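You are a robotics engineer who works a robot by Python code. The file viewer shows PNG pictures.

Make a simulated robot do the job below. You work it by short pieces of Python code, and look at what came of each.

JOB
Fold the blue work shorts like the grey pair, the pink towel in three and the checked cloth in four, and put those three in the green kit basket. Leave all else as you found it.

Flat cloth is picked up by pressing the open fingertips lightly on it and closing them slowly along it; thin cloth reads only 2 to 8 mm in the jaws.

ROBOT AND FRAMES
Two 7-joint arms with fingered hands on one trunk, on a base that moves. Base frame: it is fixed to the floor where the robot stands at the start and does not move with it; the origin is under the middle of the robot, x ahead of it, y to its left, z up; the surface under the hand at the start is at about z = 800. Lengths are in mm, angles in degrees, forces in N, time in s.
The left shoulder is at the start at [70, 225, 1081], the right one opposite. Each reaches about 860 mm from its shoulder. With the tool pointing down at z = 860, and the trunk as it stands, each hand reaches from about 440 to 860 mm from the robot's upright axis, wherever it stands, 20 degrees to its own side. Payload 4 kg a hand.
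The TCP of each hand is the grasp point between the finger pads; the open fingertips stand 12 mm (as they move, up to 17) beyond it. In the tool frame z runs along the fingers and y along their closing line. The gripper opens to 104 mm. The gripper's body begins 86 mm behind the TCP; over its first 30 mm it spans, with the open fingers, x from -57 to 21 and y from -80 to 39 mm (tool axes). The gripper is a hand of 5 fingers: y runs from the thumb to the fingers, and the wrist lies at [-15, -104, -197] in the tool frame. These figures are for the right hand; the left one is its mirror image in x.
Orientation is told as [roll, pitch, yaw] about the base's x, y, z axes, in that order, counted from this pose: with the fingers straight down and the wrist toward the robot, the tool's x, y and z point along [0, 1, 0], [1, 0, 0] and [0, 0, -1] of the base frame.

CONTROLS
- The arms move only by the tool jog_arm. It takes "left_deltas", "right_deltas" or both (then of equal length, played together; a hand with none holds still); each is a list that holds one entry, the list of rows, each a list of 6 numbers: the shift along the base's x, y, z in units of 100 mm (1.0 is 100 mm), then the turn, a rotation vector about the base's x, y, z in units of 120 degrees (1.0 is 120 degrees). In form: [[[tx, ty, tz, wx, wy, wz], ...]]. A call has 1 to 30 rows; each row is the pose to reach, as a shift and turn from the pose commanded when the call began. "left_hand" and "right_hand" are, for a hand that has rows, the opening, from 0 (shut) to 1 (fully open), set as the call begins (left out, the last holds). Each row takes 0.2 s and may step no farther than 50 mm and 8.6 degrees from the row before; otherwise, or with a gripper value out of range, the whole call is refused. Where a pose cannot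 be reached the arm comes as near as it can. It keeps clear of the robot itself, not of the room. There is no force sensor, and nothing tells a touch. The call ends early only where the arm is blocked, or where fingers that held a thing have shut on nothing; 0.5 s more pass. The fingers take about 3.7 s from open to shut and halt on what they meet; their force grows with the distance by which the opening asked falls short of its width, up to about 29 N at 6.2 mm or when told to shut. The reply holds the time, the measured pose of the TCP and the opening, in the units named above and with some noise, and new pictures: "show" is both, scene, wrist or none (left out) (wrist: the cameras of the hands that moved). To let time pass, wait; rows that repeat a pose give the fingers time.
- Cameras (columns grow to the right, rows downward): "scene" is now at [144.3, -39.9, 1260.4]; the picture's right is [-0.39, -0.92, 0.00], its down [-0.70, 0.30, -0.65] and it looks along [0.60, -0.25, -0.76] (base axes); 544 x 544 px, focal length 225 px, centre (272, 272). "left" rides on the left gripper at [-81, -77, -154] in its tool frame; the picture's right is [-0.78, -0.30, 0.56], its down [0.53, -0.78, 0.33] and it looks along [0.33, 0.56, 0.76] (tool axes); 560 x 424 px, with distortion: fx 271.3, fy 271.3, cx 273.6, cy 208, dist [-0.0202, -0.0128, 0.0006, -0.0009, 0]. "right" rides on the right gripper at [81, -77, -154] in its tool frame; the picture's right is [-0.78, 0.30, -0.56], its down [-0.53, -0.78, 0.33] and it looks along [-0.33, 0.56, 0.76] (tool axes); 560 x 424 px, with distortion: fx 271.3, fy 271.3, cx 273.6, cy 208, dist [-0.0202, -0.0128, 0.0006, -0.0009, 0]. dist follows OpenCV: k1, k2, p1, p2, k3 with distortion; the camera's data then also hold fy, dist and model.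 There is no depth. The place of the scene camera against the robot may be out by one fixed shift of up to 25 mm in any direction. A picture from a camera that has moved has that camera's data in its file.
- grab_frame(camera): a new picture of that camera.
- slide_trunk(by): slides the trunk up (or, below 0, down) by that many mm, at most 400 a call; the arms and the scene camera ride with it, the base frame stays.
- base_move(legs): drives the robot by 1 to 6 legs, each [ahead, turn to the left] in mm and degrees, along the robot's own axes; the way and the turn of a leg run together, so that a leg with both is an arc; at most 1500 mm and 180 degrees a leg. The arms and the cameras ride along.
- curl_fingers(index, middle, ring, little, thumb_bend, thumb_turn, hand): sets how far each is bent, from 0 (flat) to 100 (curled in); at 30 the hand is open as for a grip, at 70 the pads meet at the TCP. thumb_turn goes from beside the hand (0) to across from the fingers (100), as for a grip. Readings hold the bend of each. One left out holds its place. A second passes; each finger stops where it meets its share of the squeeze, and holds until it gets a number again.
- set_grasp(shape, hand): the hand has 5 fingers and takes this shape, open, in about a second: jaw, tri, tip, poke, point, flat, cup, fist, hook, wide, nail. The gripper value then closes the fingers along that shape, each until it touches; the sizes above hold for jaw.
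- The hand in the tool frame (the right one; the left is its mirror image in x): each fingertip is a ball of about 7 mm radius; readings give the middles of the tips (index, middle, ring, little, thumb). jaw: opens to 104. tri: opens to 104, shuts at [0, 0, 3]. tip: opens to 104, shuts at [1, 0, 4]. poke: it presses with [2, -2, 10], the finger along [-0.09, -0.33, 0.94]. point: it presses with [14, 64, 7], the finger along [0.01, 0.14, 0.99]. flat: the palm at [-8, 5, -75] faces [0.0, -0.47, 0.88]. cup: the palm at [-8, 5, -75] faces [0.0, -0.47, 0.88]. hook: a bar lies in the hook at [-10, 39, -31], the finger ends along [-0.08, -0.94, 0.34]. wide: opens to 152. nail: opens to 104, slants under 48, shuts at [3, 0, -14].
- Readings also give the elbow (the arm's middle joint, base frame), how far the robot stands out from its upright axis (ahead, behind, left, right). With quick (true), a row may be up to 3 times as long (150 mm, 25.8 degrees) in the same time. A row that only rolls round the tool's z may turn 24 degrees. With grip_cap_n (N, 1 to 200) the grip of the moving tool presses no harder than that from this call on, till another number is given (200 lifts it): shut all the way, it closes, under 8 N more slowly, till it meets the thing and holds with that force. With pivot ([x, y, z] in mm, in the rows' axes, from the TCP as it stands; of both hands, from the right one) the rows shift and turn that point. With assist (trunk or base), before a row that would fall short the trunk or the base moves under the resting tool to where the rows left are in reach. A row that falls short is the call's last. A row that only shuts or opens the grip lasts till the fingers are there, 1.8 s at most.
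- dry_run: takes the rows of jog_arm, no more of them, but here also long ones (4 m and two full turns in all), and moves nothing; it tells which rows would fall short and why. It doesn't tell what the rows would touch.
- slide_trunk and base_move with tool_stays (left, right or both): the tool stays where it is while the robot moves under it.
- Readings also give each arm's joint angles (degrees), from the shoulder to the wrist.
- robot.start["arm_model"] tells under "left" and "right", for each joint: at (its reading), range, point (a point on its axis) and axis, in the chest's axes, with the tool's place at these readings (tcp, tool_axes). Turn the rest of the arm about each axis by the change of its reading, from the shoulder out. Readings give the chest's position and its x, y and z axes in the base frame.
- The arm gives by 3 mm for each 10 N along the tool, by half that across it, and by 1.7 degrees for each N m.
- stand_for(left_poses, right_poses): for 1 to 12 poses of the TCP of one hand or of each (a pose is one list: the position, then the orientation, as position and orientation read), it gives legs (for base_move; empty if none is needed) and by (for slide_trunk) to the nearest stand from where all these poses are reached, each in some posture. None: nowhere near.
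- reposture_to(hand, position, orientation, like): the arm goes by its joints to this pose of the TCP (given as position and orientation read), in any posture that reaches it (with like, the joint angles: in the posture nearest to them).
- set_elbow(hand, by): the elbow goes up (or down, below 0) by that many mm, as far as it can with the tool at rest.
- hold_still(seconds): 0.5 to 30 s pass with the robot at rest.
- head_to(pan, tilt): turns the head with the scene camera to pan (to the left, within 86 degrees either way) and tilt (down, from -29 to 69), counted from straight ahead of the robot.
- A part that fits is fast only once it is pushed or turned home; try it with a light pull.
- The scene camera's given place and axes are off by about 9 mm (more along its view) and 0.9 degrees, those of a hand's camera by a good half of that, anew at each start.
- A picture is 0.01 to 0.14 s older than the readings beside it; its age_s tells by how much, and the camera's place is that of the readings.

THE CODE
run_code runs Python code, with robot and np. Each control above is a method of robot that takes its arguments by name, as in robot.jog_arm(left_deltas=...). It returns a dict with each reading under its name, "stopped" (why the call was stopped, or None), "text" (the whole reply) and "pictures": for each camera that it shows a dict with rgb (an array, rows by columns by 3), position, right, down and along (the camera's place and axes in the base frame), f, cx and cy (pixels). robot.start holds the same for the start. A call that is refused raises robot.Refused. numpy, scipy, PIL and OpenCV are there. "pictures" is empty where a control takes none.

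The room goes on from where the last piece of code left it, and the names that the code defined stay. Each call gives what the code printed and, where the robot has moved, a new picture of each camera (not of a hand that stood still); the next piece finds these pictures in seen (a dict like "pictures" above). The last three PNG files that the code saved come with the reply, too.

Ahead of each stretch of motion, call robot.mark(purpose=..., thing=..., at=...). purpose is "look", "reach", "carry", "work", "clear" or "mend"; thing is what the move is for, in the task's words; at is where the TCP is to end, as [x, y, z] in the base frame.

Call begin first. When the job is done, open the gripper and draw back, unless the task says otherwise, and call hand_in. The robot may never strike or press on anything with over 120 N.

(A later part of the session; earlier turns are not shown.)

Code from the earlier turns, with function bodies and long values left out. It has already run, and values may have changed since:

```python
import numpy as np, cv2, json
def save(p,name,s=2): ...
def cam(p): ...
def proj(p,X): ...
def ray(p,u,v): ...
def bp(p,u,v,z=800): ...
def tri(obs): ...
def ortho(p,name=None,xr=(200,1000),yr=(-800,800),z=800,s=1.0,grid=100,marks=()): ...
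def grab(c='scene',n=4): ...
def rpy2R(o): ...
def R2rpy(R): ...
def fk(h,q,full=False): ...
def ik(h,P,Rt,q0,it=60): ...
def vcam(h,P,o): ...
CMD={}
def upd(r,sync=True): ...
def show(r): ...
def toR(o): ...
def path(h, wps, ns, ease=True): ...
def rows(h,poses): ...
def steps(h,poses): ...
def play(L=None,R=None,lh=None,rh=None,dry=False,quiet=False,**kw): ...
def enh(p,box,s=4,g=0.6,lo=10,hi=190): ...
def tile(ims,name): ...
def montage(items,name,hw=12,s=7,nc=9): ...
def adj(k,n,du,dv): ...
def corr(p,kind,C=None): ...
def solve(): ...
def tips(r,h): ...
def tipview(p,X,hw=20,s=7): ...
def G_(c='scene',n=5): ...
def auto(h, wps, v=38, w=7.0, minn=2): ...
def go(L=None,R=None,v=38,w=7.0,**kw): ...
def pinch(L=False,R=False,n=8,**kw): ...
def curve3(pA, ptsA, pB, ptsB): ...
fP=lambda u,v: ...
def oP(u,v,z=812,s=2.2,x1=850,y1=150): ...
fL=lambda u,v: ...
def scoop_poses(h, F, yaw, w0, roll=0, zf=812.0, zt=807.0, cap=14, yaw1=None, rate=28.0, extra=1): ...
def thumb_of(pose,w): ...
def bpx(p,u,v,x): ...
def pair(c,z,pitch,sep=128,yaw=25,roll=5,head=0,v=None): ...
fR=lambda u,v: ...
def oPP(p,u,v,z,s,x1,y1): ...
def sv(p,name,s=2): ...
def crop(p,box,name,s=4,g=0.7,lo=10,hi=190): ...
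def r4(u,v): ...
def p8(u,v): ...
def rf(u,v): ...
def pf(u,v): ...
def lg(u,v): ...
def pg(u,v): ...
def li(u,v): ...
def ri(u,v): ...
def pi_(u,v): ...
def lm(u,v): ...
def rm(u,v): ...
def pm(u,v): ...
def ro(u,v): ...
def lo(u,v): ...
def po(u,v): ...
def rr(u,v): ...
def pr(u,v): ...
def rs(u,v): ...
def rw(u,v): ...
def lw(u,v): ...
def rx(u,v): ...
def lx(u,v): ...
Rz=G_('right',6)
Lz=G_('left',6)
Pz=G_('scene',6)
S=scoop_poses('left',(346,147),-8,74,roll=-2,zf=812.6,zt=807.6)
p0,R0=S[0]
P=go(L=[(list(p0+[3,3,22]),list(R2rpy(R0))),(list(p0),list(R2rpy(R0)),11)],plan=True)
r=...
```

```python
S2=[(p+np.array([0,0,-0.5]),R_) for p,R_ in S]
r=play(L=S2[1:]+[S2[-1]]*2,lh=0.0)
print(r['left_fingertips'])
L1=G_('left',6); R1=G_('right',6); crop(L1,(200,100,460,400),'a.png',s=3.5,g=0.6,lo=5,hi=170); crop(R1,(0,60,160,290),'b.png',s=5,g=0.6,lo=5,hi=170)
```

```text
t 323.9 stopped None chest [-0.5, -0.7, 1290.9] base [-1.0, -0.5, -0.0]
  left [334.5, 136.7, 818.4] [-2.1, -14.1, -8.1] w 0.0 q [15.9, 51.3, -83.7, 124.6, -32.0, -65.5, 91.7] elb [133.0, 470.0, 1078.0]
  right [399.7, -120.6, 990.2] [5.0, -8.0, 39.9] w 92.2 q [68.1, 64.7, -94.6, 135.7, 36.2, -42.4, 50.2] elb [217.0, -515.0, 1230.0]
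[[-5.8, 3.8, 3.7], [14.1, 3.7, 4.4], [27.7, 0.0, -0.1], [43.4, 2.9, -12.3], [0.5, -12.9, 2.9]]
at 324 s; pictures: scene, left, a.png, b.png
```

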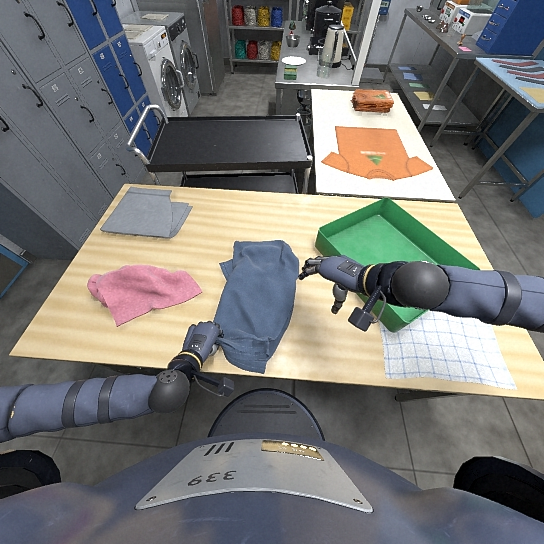

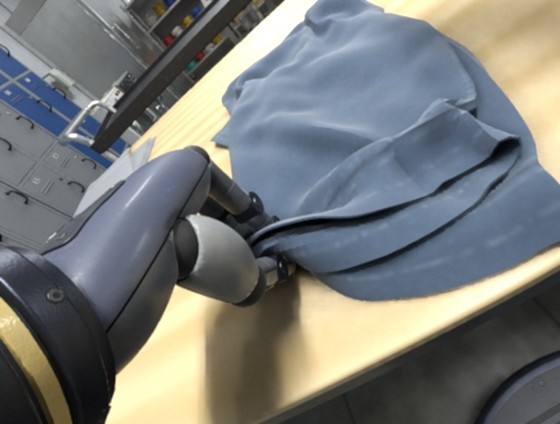

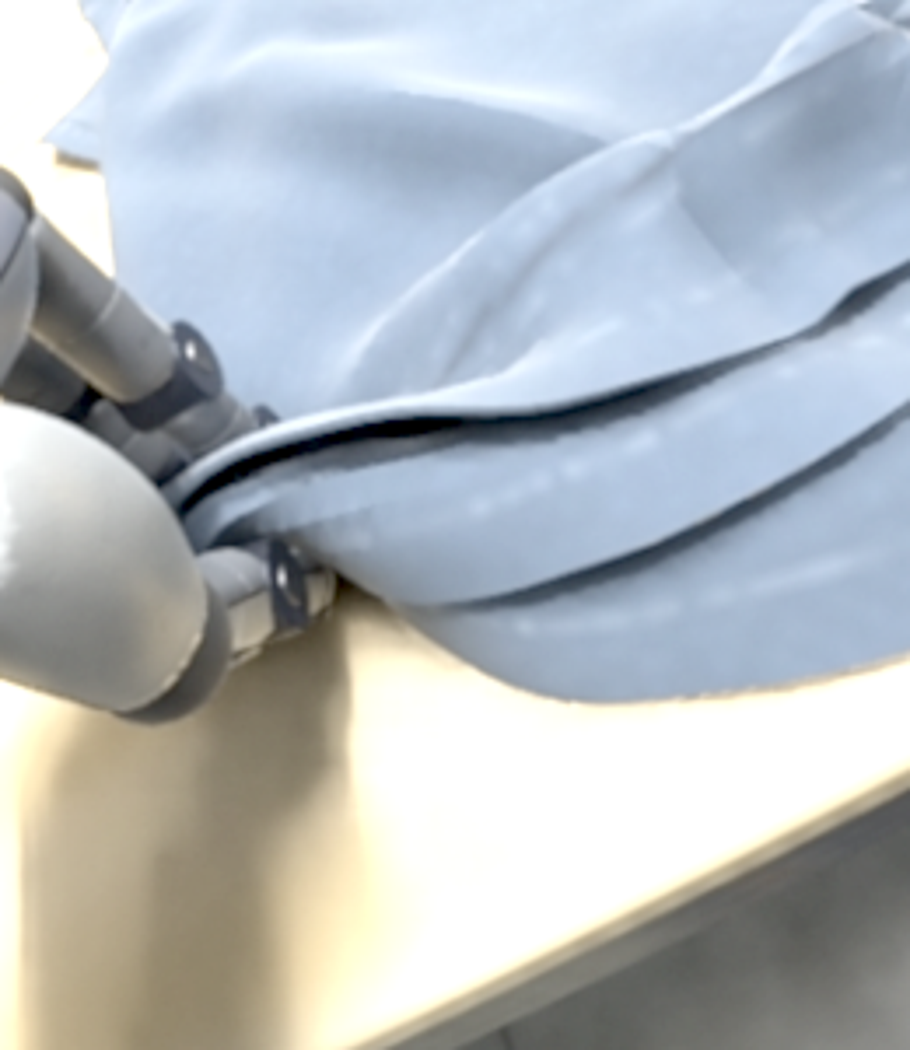

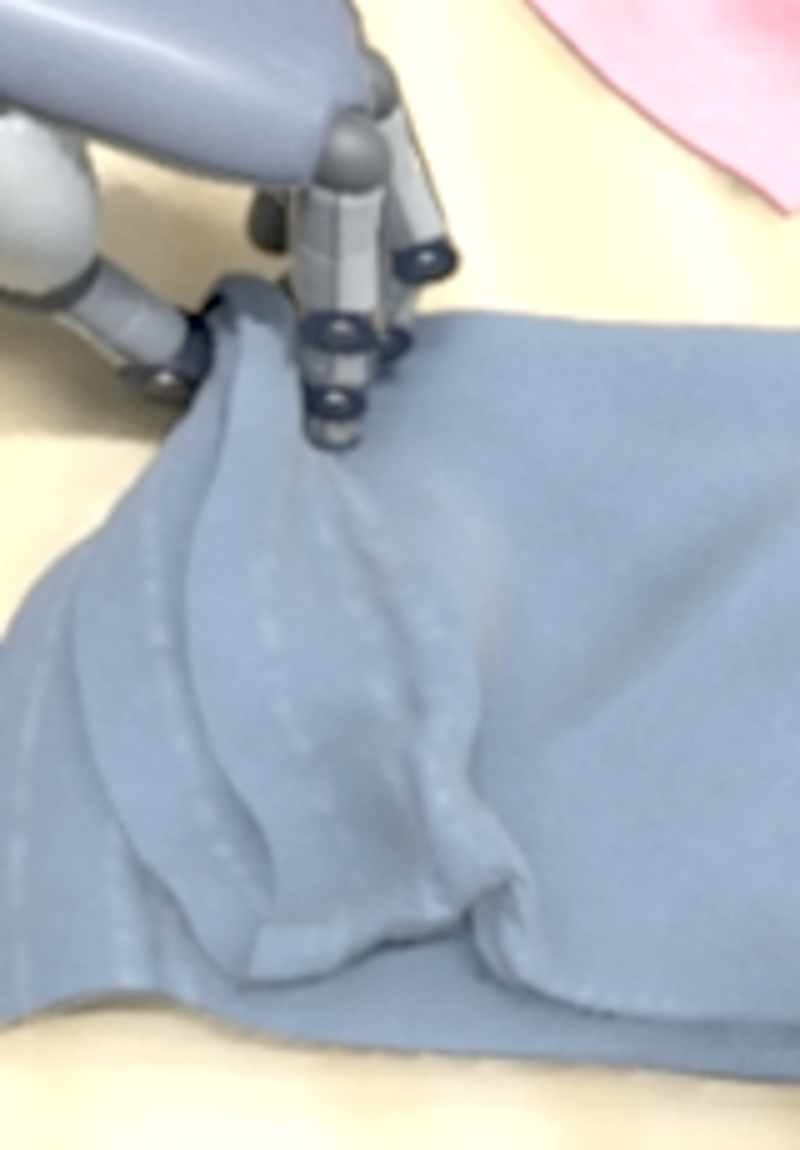

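```python
P=go(L=[([375,135,900],[-2,-18,-10]),([500,120,1090],[-3,-32,-16]),([570,110,1295],[-3,-45,-20])],R=[([440,-130,1030],[15,-8,35]),([505,-140,1100],[35,-10,26]),([550,-130,1160],[50,-12,18])],plan=True)
r=play(L=P['left'],R=P['right'],dry=True)
if 'every row is in reach' in r['text']:
    robot.mark(purpose="work",thing="blue work shorts (hang from the centre of the waist)",at=[570,110,1295])
    r=play(L=P['left'],R=P['right'])
    print(r['left_fingertips'])
    r=robot.hold_still(seconds=1.0)
    R2=G_('right',6);L2=G_('left',6);P2=G_('scene',6)
    crop(R2,(0,0,560,424),'a.png',s=2,g=0.7,hi=190); crop(L2,(160,0,560,424),'b.png',s=2.5,g=0.7,hi=190); crop(P2,(150,60,380,330),'c.png',s=4)
```

```text
L steps [41.9  2.7]
R steps [20.6  3.7]
every row is in reach
left fingertips at the last pose, as now bent (base frame): [[573.0, 103.0, 1296.0], [580.0, 122.0, 1295.0], [580.0, 137.0, 1295.0], [579.0, 154.0, 1304.0], [563.0, 113.0, 1285.0]]
right fingertips at the last pose, as now bent (base frame): [[597.0, -107.0, 1174.0], [603.0, -117.0, 1161.0], [610.0, -128.0, 1151.0], [613.0, -151.0, 1150.0], [498.0, -144.0, 1147.0]]
t 327.8 stopped None chest [0.6, -0.1, 1291.4] base [-1.0, -0.5, -0.0]
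  left [569.9, 110.8, 1295.5] [-3.0, -44.9, -19.6] w 0.0 q [73.0, 51.9, -55.4, 128.2, 29.8, -59.5, 59.6] elb [280.0, 475.0, 1239.0]
  right [550.0, -130.2, 1160.4] [50.0, -11.9, 18.1] w 92.2 q [75.3, 63.1, -78.3, 104.8, 120.8, -28.7, 12.9] elb [232.0, -510.0, 1253.0]
[[-7.5, 3.6, 5.5], [5.8, 5.5, 5.2], [27.7, 0.0, -0.1], [43.4, 2.9, -12.3], [-1.0, -12.2, 3.1]]
at 329 s; pictures: scene, right, left, a.png, b.png, c.png
```

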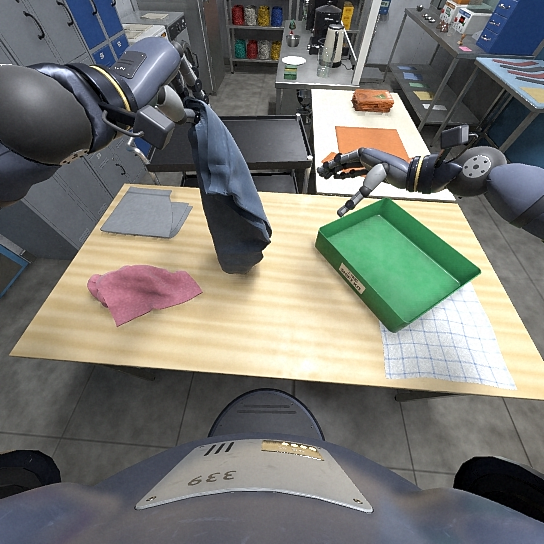

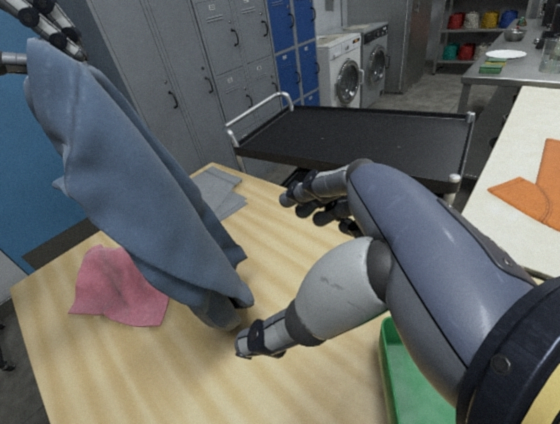

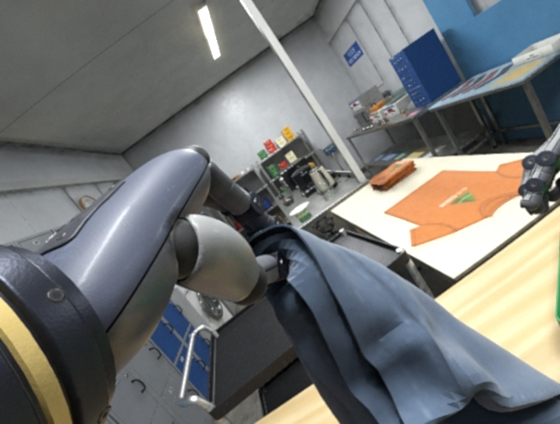

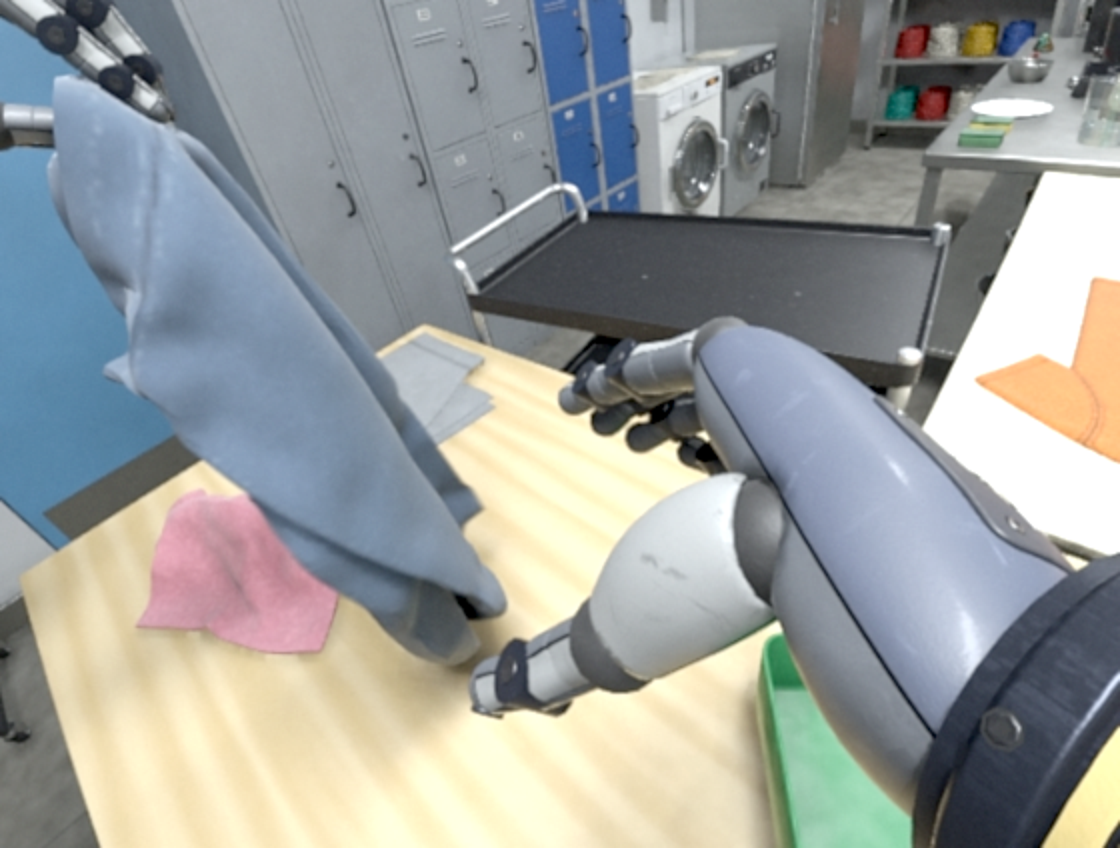

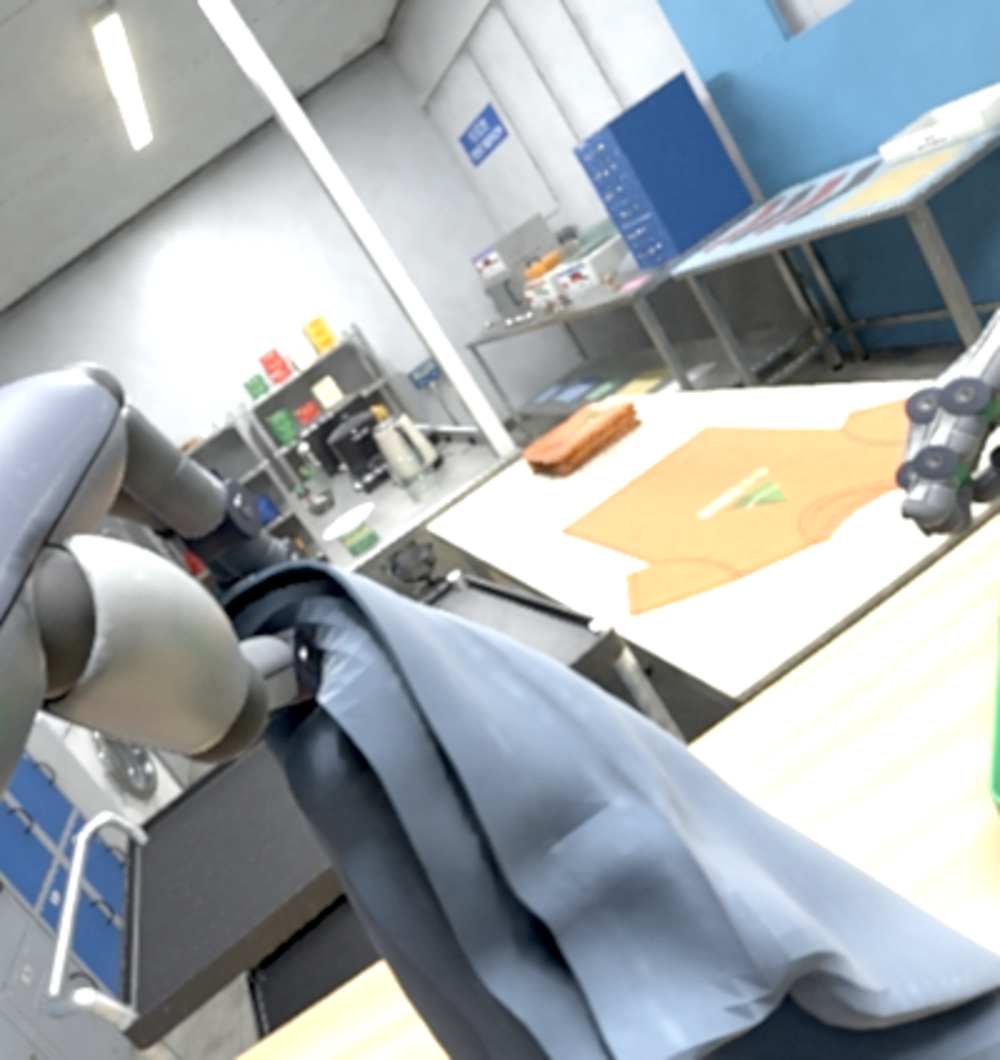

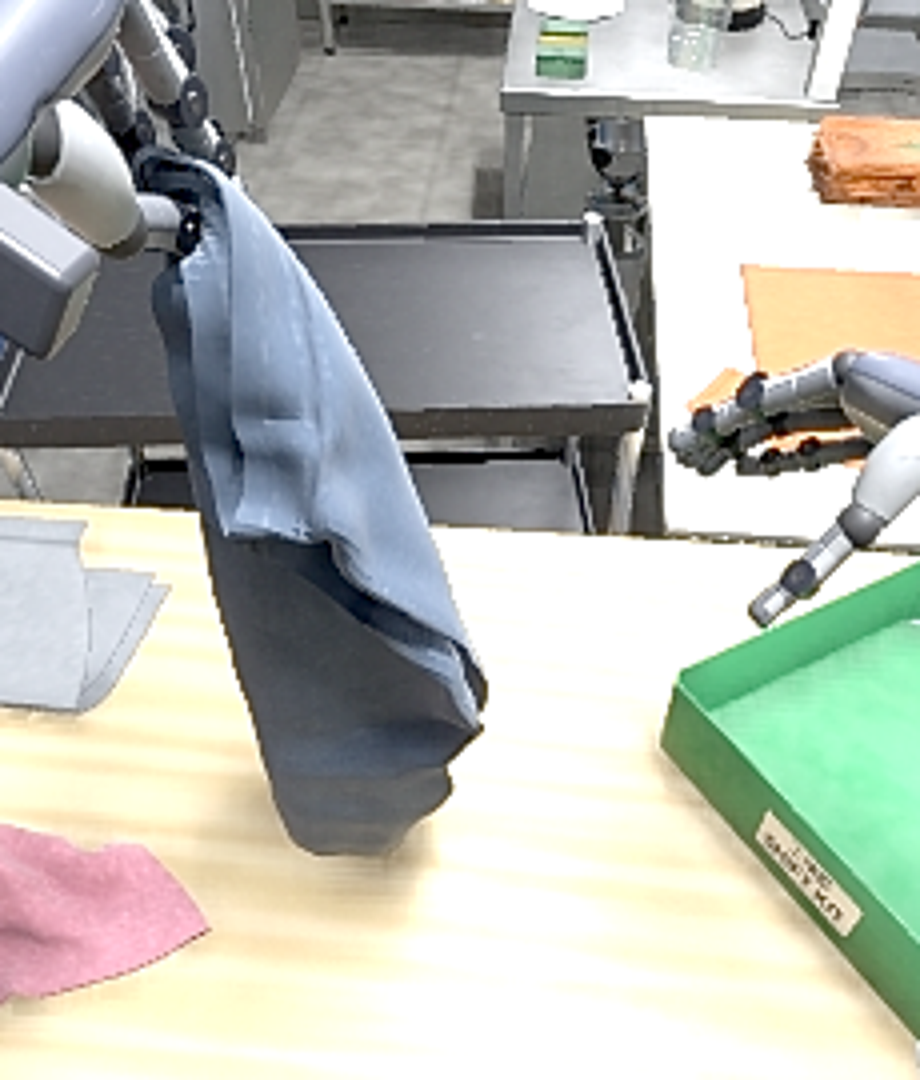

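```python
R2=G_('right',12);L2=G_('left',10);P2=G_('scene',14)
crop(P2,(180,110,280,260),'a.png',s=8,g=0.6,lo=10,hi=140); crop(R2,(0,30,150,250),'b.png',s=5,g=0.8,lo=20,hi=170); crop(L2,(260,220,560,424),'c.png',s=4,g=0.6,lo=10,hi=170)
print(P2['position'],R2['position'],L2['position'])
```

```text
[ 152.63173704   -6.45796922 1463.02315513] [ 465.9205355  -225.38679057 1304.48764701] [ 385.04281761  101.49757305 1351.2328535 ]
at 332 s; pictures: a.png, b.png, c.png
```

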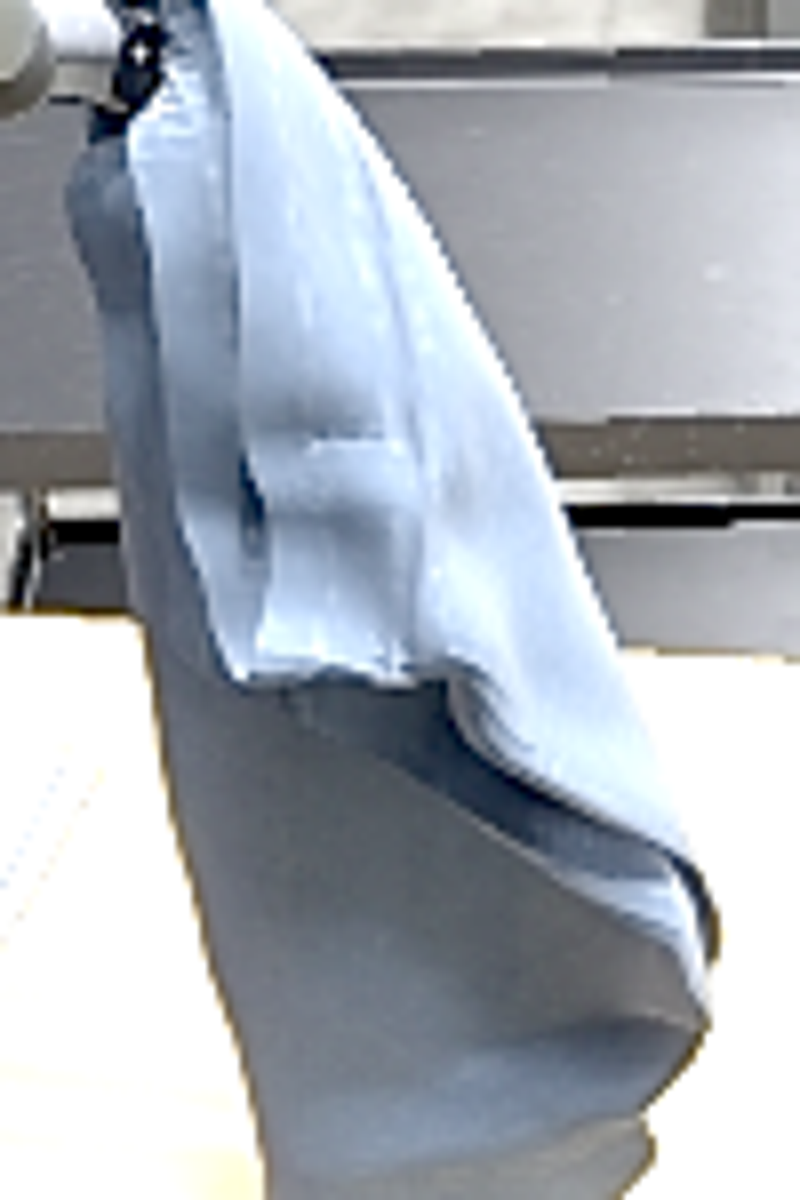

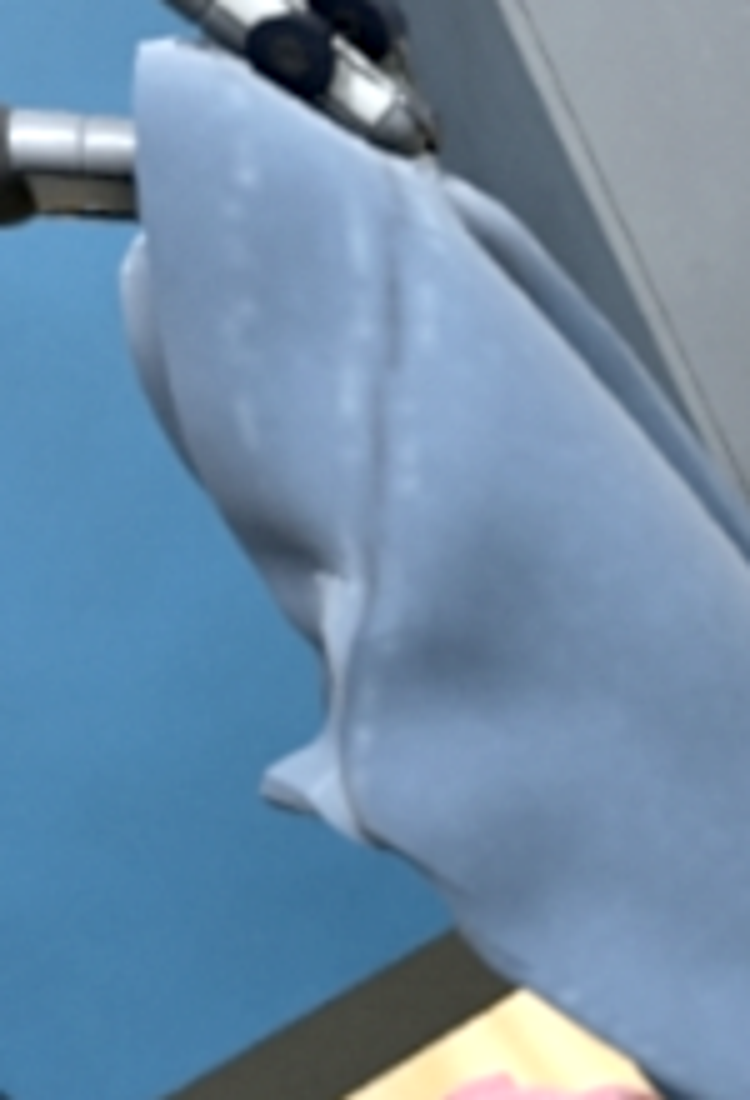

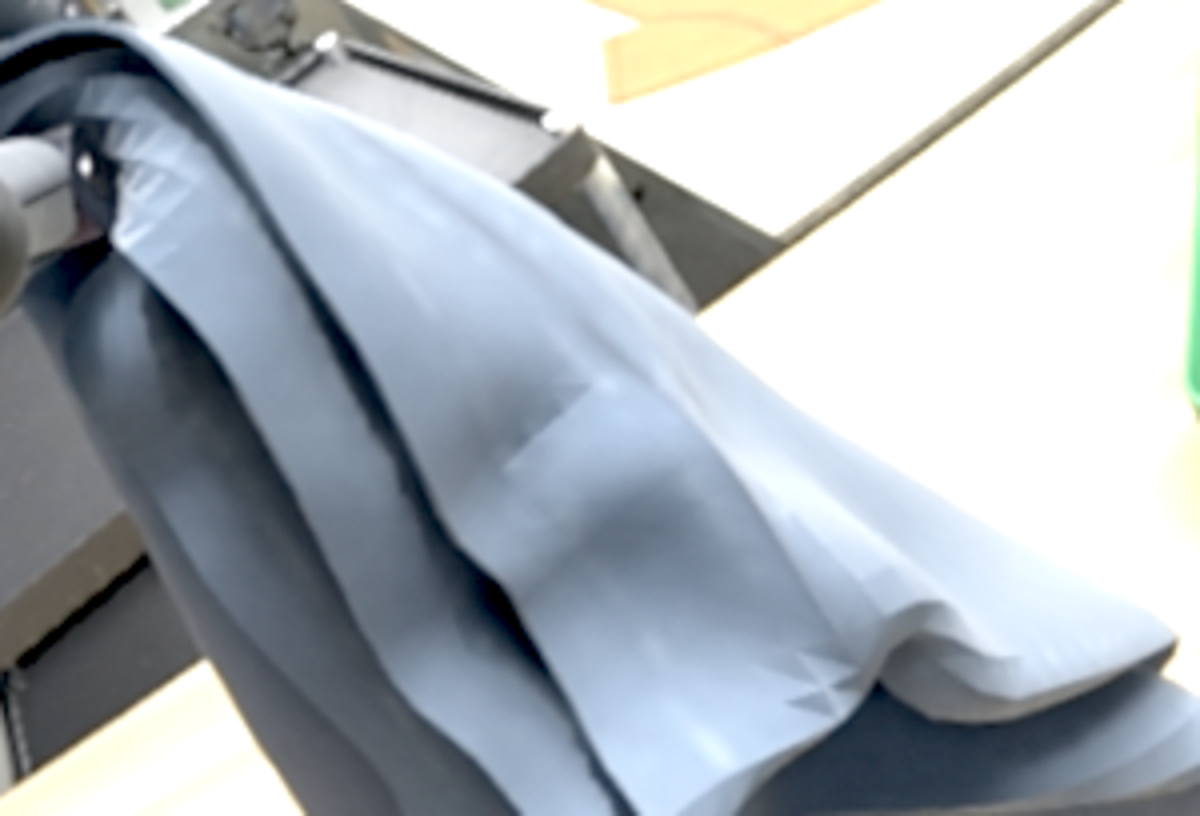

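```python
def p2(u,v): return (P2,180+u/8-0.44,110+v/8-0.44)
def r2(u,v): return (R2,u/5-0.4,30+v/5-0.4)
def l2(u,v): return (L2,260+u/4-0.375,220+v/4-0.375)
for n,l in [('upper corner',[p2(238,682),r2(262,790)]),('band end',[p2(415,680),r2(360,835)]),('band end L',[p2(415,680),l2(850,715)]),('kink',[p2(385,440),r2(345,575),l2(600,385)]),('edge kink',[p2(262,500),l2(490,575)]),('l2 kink',[p2(180,510),l2(395,690)]),('pleat',[p2(455,680),l2(880,680)]),('seam',[p2(700,880),l2(1175,650)])]:
    print(n,tri(l))
crop(P2,(185,150,245,225),'a.png',s=14,g=1.0,lo=30,hi=85); crop(L2,(265,280,420,424),'c.png',s=7,g=1.0,lo=25,hi=95)
```

```text
upper corner (array([ 488.99105578,  107.78921422, 1192.2095506 ]), [array([-0.1, -0.5]), array([0. , 0.8])])
band end (array([ 494.30535059,   68.66528728, 1189.48239423]), [array([-0.1, -0.5]), array([0. , 0.9])])
band end L (array([ 497.70718885,   69.46986077, 1185.57006573]), [array([-0.1,  0.1]), array([-0. , -0.4])])
kink (array([ 518.15188125,   70.20383137, 1232.54968696]), [array([ 0.9, -0.1]), array([-0.6, -0.1]), array([-1.6,  1.8])])
edge kink (array([ 512.14916155,   98.38964612, 1222.96079582]), [array([ 0.5, -0.9]), array([0.4, 3.5])])
l2 kink (array([ 511.70450254,  117.63931352, 1219.23781563]), [array([ 0.3, -0.3]), array([-0.1,  1.3])])
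pleat (array([ 502.23167635,   61.60184239, 1181.44495348]), [array([-0.3,  0.4]), array([-0.3, -1.9])])
seam (array([ 525.9563501 ,    3.13304173, 1098.29900746]), [array([ 0.4, -0.6]), array([0.5, 2.3])])
at 332 s; pictures: a.png, c.png
```

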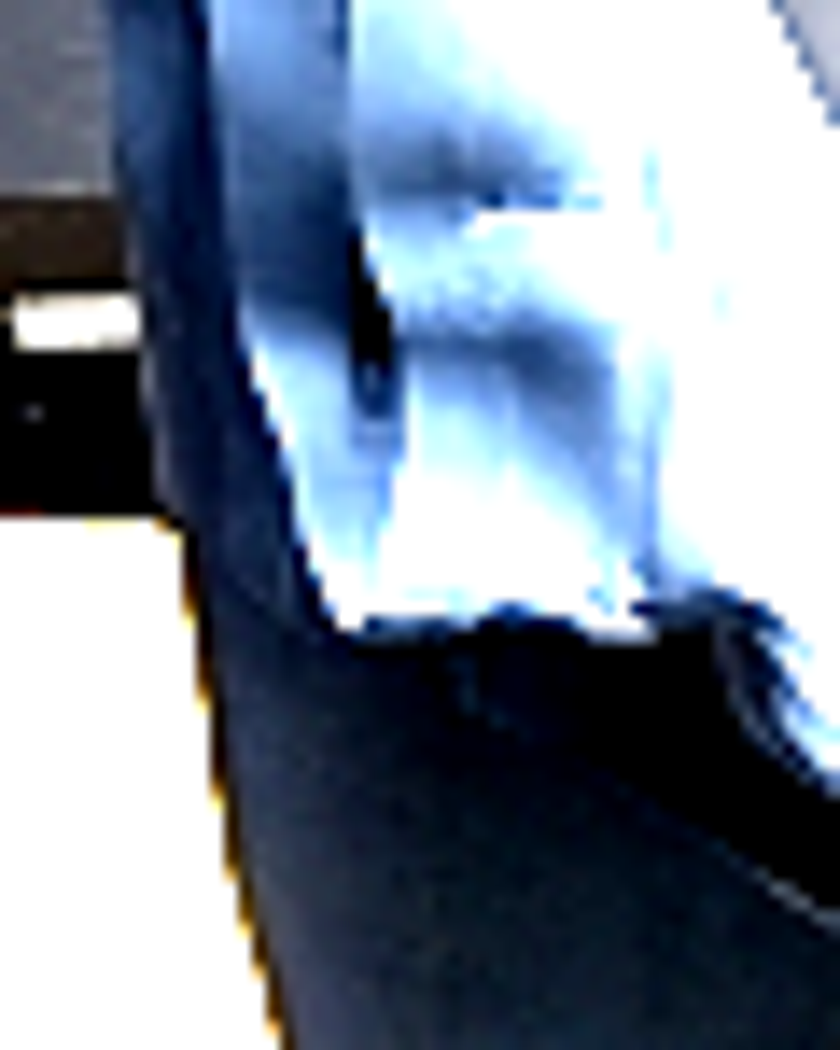

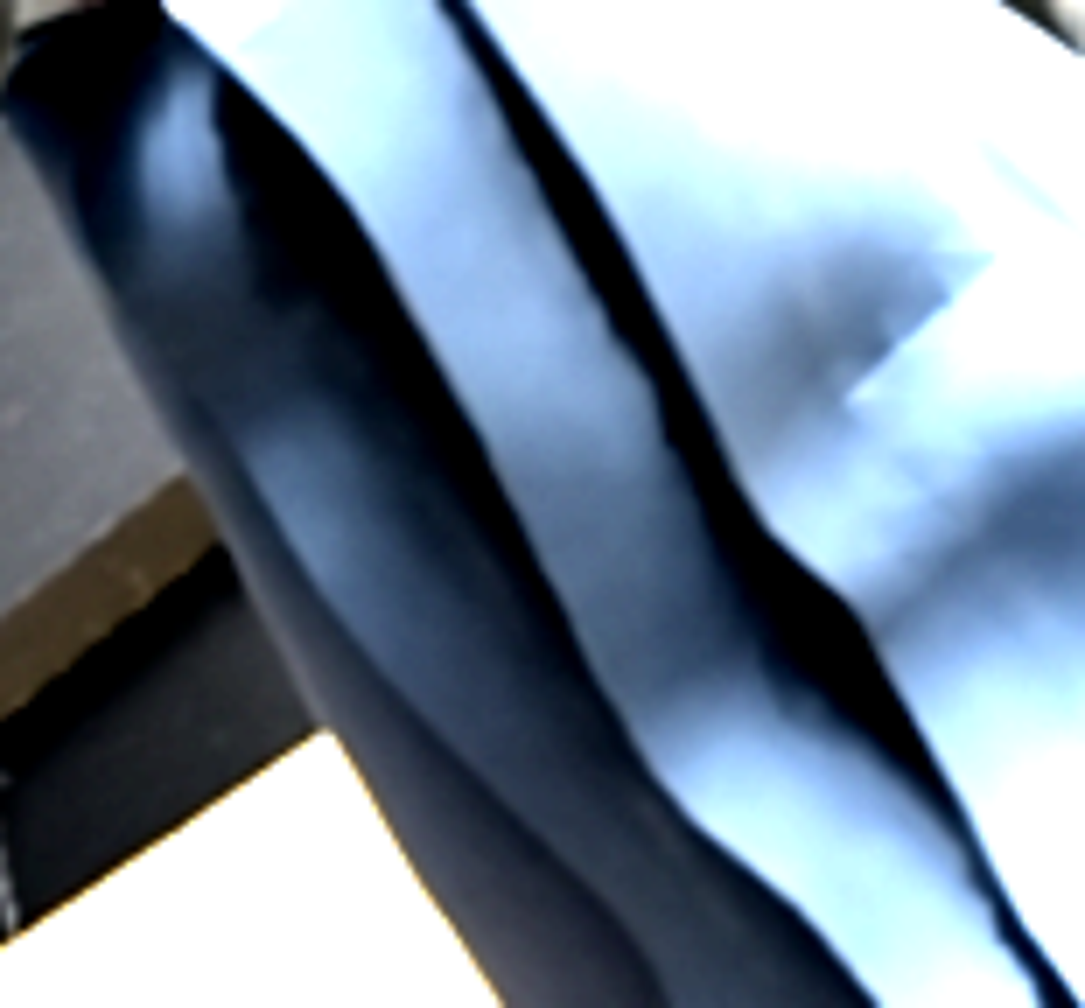

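```python
from scipy.spatial.transform import Rotation as Rot
def rx(a): return Rot.from_euler('x',a,degrees=True).as_matrix()
def rz(a): return Rot.from_euler('z',a,degrees=True).as_matrix()
RL0=CMD['left'][1].copy(); 
for ang,yy,zz in [(75,170,1300),(75,200,1290),(60,170,1300)]:
    Lp_=[(np.array([570+10*k/12,110+(yy-110)*k/12,1295+(zz-1295)*k/12]),rx(ang*k/12)@RL0) for k in range(1,13)]
    r=play(L=Lp_,dry=True)
```

```text
L steps [5.1 6.3]
every row is in reach
left fingertips at the last pose, as now bent (base frame): [[583.0, 169.0, 1292.0], [588.0, 172.0, 1304.0], [590.0, 178.0, 1326.0], [589.0, 174.0, 1344.0], [573.0, 181.0, 1299.0]]
L steps [7.6 6.3]
every row is in reach
left fingertips at the last pose, as now bent (base frame): [[583.0, 199.0, 1282.0], [588.0, 202.0, 1294.0], [590.0, 208.0, 1316.0], [589.0, 204.0, 1334.0], [573.0, 211.0, 1289.0]]
L steps [5.1 5. ]
every row is in reach
left fingertips at the last pose, as now bent (base frame): [[583.0, 167.0, 1293.0], [588.0, 172.0, 1303.0], [590.0, 185.0, 1323.0], [589.0, 185.0, 1342.0], [573.0, 180.0, 1296.0]]
at 334 s; pictures: scene
```

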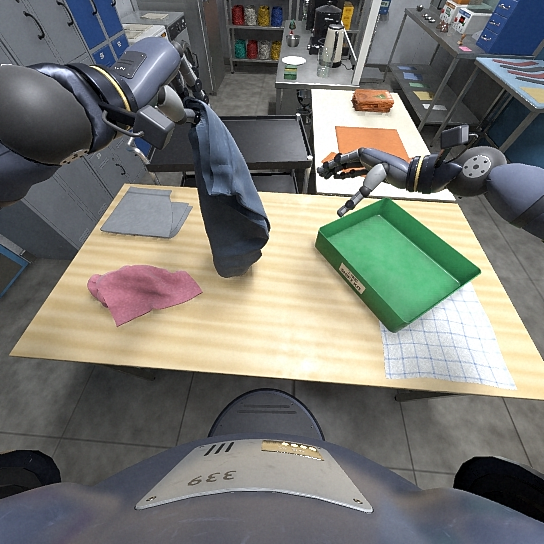

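```python
RLn=rx(75)@RL0; RRn=rx(75)@rpy2R([5,-45,22])
print(R2rpy(RLn),R2rpy(RRn))
def slerp_path(h,p1,R1,n):
    p0,R0=CMD[h]; rv=Rot.from_matrix(R1@R0.T).as_rotvec(); out=[]
    for k in range(1,n+1):
        s=k/n; s=0.5*s+0.5*(3*s*s-2*s**3)
        out.append((p0+(np.array(p1,float)-p0)*s,Rot.from_rotvec(rv*s).as_matrix()@R0))
    return out
Lp_=slerp_path('left',[590,130,1305],RLn,13); Rp_=slerp_path('right',[490,-30,1130],RRn,13)
r=play(L=Lp_,R=Rp_,dry=True)
if 'every row is in reach' in r['text']:
    robot.mark(purpose="reach",thing="blue work shorts (both waist corners)",at=[490,-30,1130])
    r=play(L=Lp_,R=Rp_); print(r['left_fingertips'])
    r=robot.hold_still(seconds=1.0)
    R3=G_('right',8);L3=G_('left',8);P3=G_('scene',8)
    crop(R3,(0,0,560,424),'a.png',s=2,g=0.6,hi=190); crop(L3,(160,0,560,424),'b.png',s=2.5,g=0.6,hi=190); crop(P3,(130,60,360,330),'c.png',s=4,g=0.6)
```

```text
[ 62.34515202   2.89991166 -48.29350387] [ 99.65026484 -26.03204487 -43.143694  ]
L steps [2.9 7.2]
R steps [11.6  6.2]
every row is in reach
left fingertips at the last pose, as now bent (base frame): [[593.0, 129.0, 1297.0], [598.0, 132.0, 1309.0], [600.0, 138.0, 1331.0], [599.0, 134.0, 1349.0], [583.0, 141.0, 1304.0]]
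right fingertips at the last pose, as now bent (base frame): [[525.0, -59.0, 1160.0], [532.0, -62.0, 1145.0], [538.0, -68.0, 1131.0], [530.0, -80.0, 1113.0], [456.0, 6.0, 1107.0]]
t 337.1 stopped None chest [0.6, 0.3, 1291.1] base [-1.0, -0.5, -0.0]
  left [590.1, 131.0, 1305.9] [62.5, 2.8, -48.0] w 0.0 q [102.8, 34.0, -80.9, 115.6, 40.4, -90.7, 4.7] elb [347.0, 393.0, 1357.0]
  right [489.9, -29.9, 1129.7] [99.8, -26.2, -43.4] w 92.2 q [58.3, 37.9, -107.4, 119.0, 112.5, 84.6, 4.5] elb [298.0, -413.0, 1143.0]
[[-6.0, 4.0, 4.7], [6.0, 3.9, 3.8], [27.7, 0.0, -0.1], [43.4, 2.9, -12.3], [-3.7, -12.6, 3.7]]
at 338 s; pictures: scene, right, left, a.png, b.png, c.png
```

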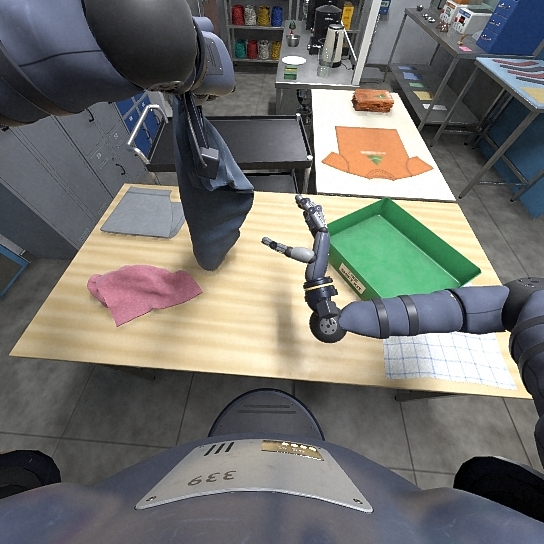

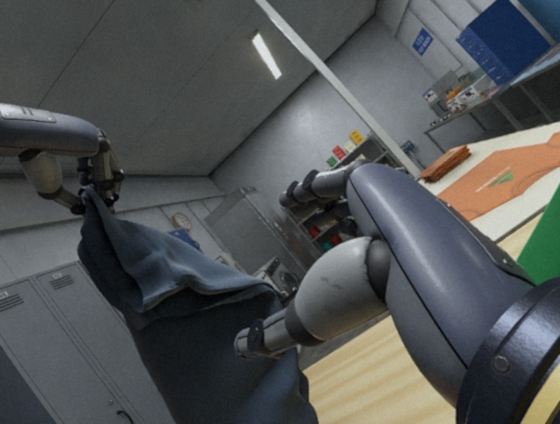

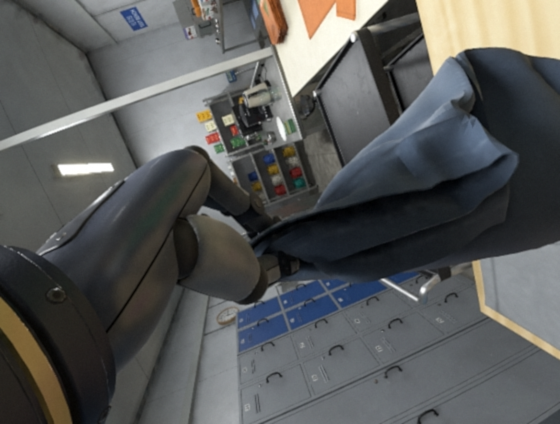

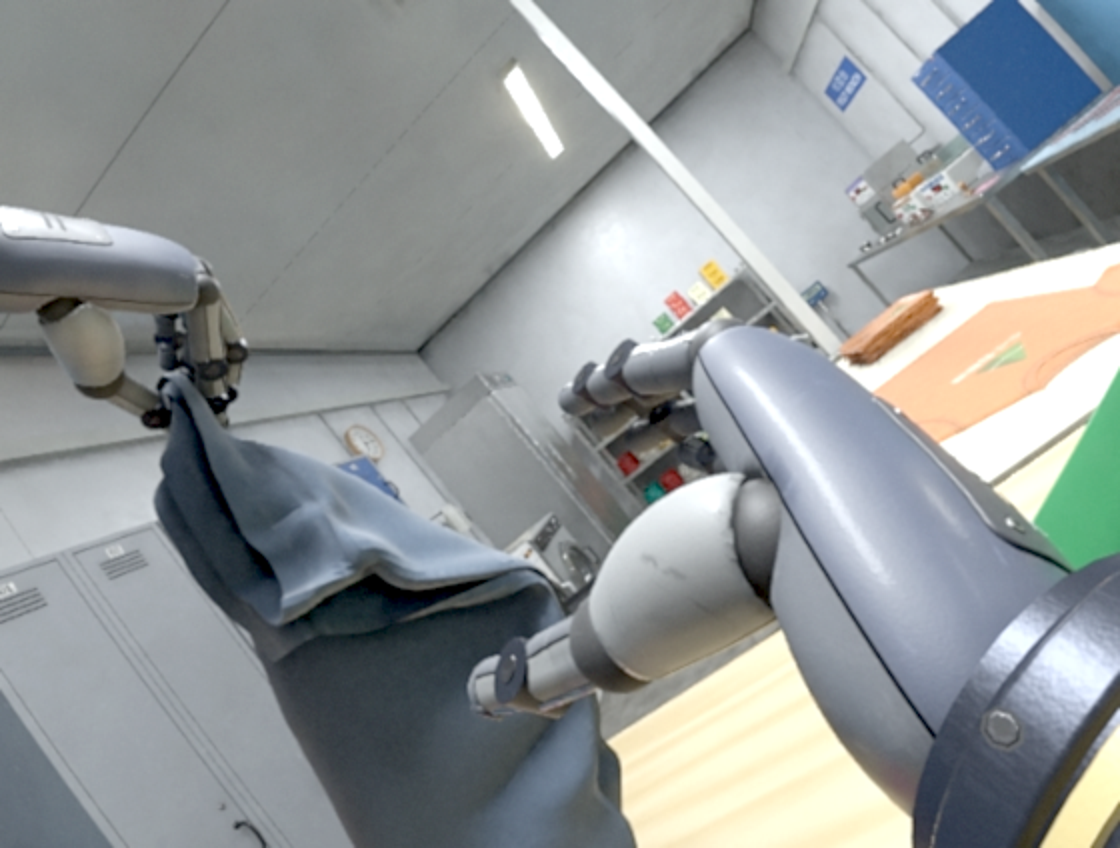

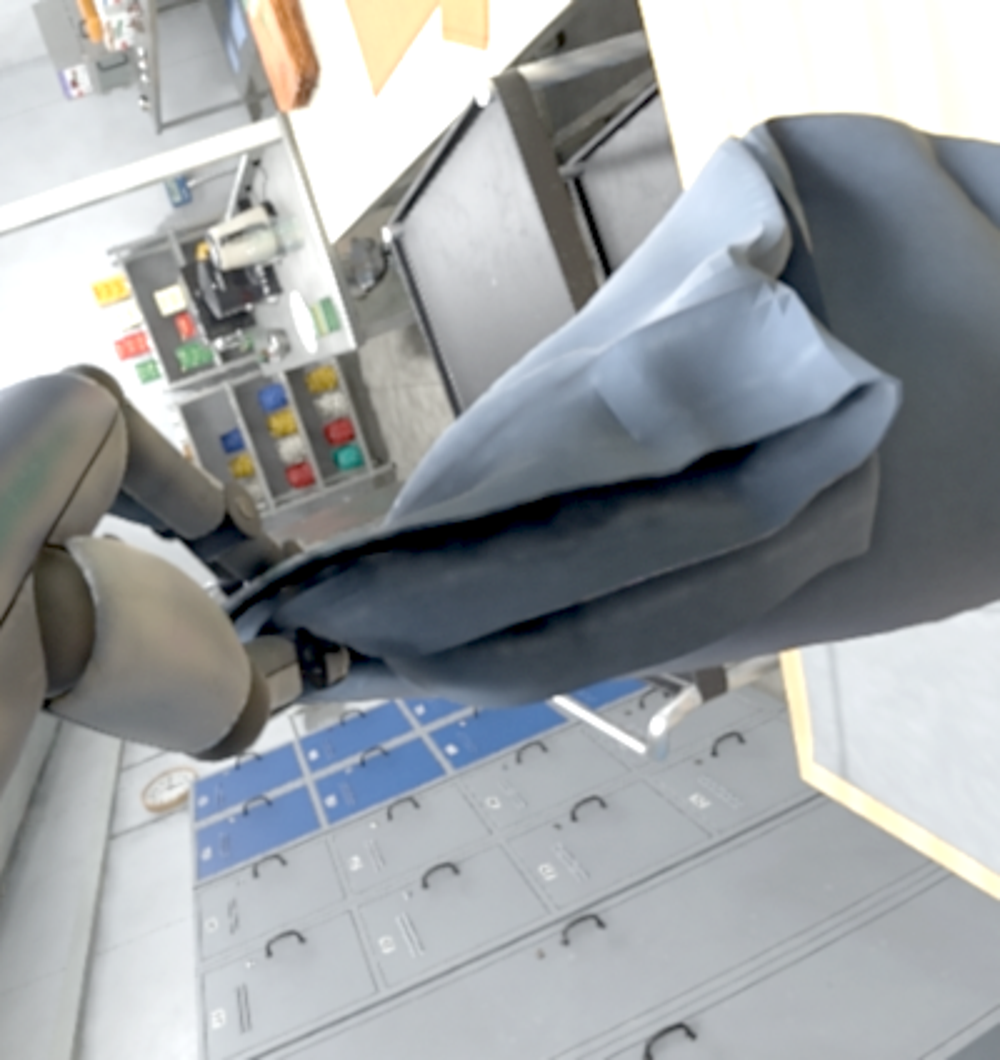

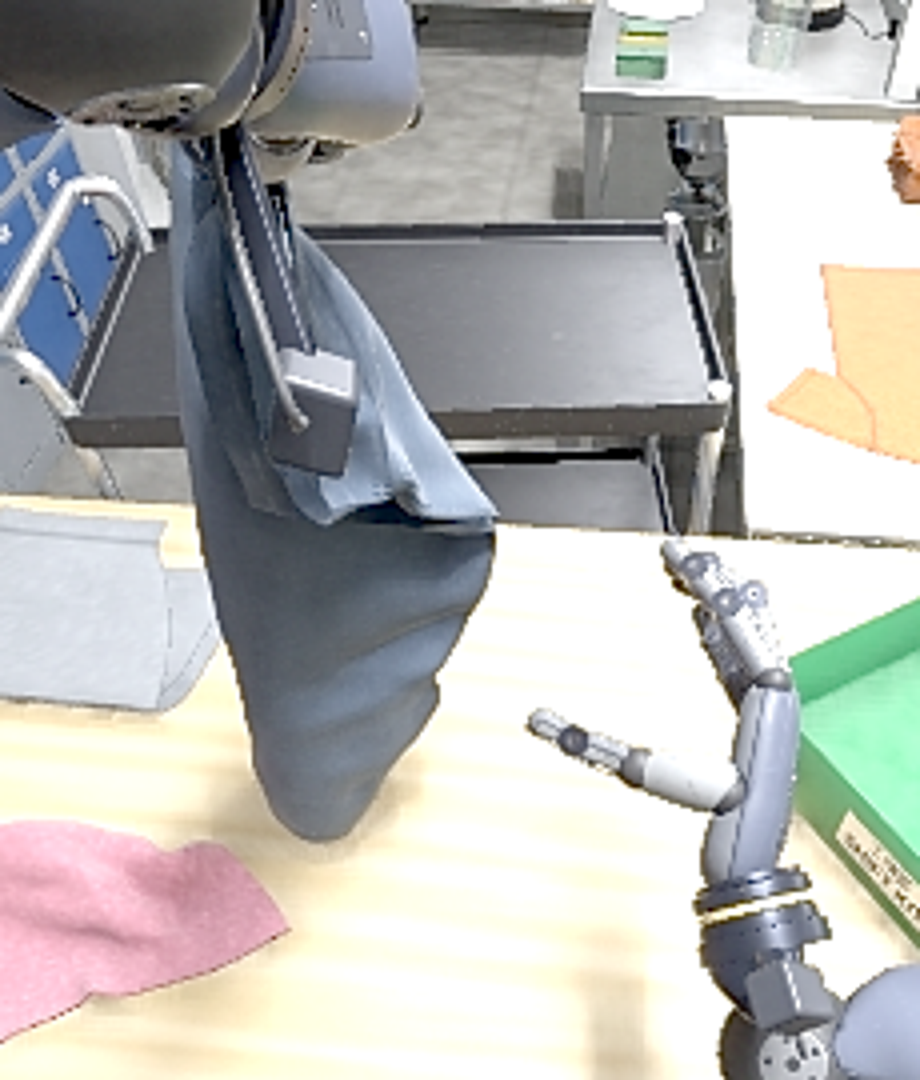

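```python
def p3(u,v): return (P3,130+u/4-0.375,60+v/4-0.375)
def r3(u,v): return (R3,u/2-0.25,v/2-0.25)
def l3(u,v): return (L3,160+u/2.5-0.3,v/2.5-0.3)
for n,l in [('upper corner',[p3(328,525),r3(280,622),l3(897,385)]),('lower corner',[p3(247,503),r3(275,662),l3(865,553)]),('up band end',[p3(392,492),r3(372,570),l3(778,285)]),('low band end',[r3(320,635),l3(878,460)]),('seam bend',[p3(497,520),r3(540,572),l3(740,140)]),('low edge mid',[r3(158,500),l3(500,705)])]:
    print(n,tri(l))
crop(R3,(60,220,240,360),'a.png',s=6,g=0.7,lo=5,hi=110); crop(L3,(380,100,560,300),'b.png',s=5,g=0.7,lo=10,hi=130)
```

```text
upper corner (array([ 525.58925187,  114.18302281, 1170.70847214]), [array([-0.3,  0. ]), array([ 1.6, -2.3]), array([4.1, 1.2])])
lower corner (array([ 555.50811502,  162.42389476, 1159.08364043]), [array([0.2, 0.4]), array([ 0.4, -0.7]), array([0.2, 1.5])])
up band end (array([ 561.51664181,   87.17247682, 1162.44002758]), [array([0.1, 0.7]), array([-0.5,  0.4]), array([-3. ,  0.4])])
low band end (array([ 555.23306946,  135.04268799, 1153.04421077]), [array([-2.4,  3.3]), array([-5.7, -3.5])])
seam bend (array([ 625.76849868,   40.41213141, 1098.03746284]), [array([-0.4,  0.3]), array([ 0.3, -0.6]), array([-0.3, -0.2])])
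low edge mid (array([ 552.16885462,  156.91549887, 1267.69173004]), [array([-0.3,  0.4]), array([-0.6, -0.5])])
at 338 s; pictures: a.png, b.png
```

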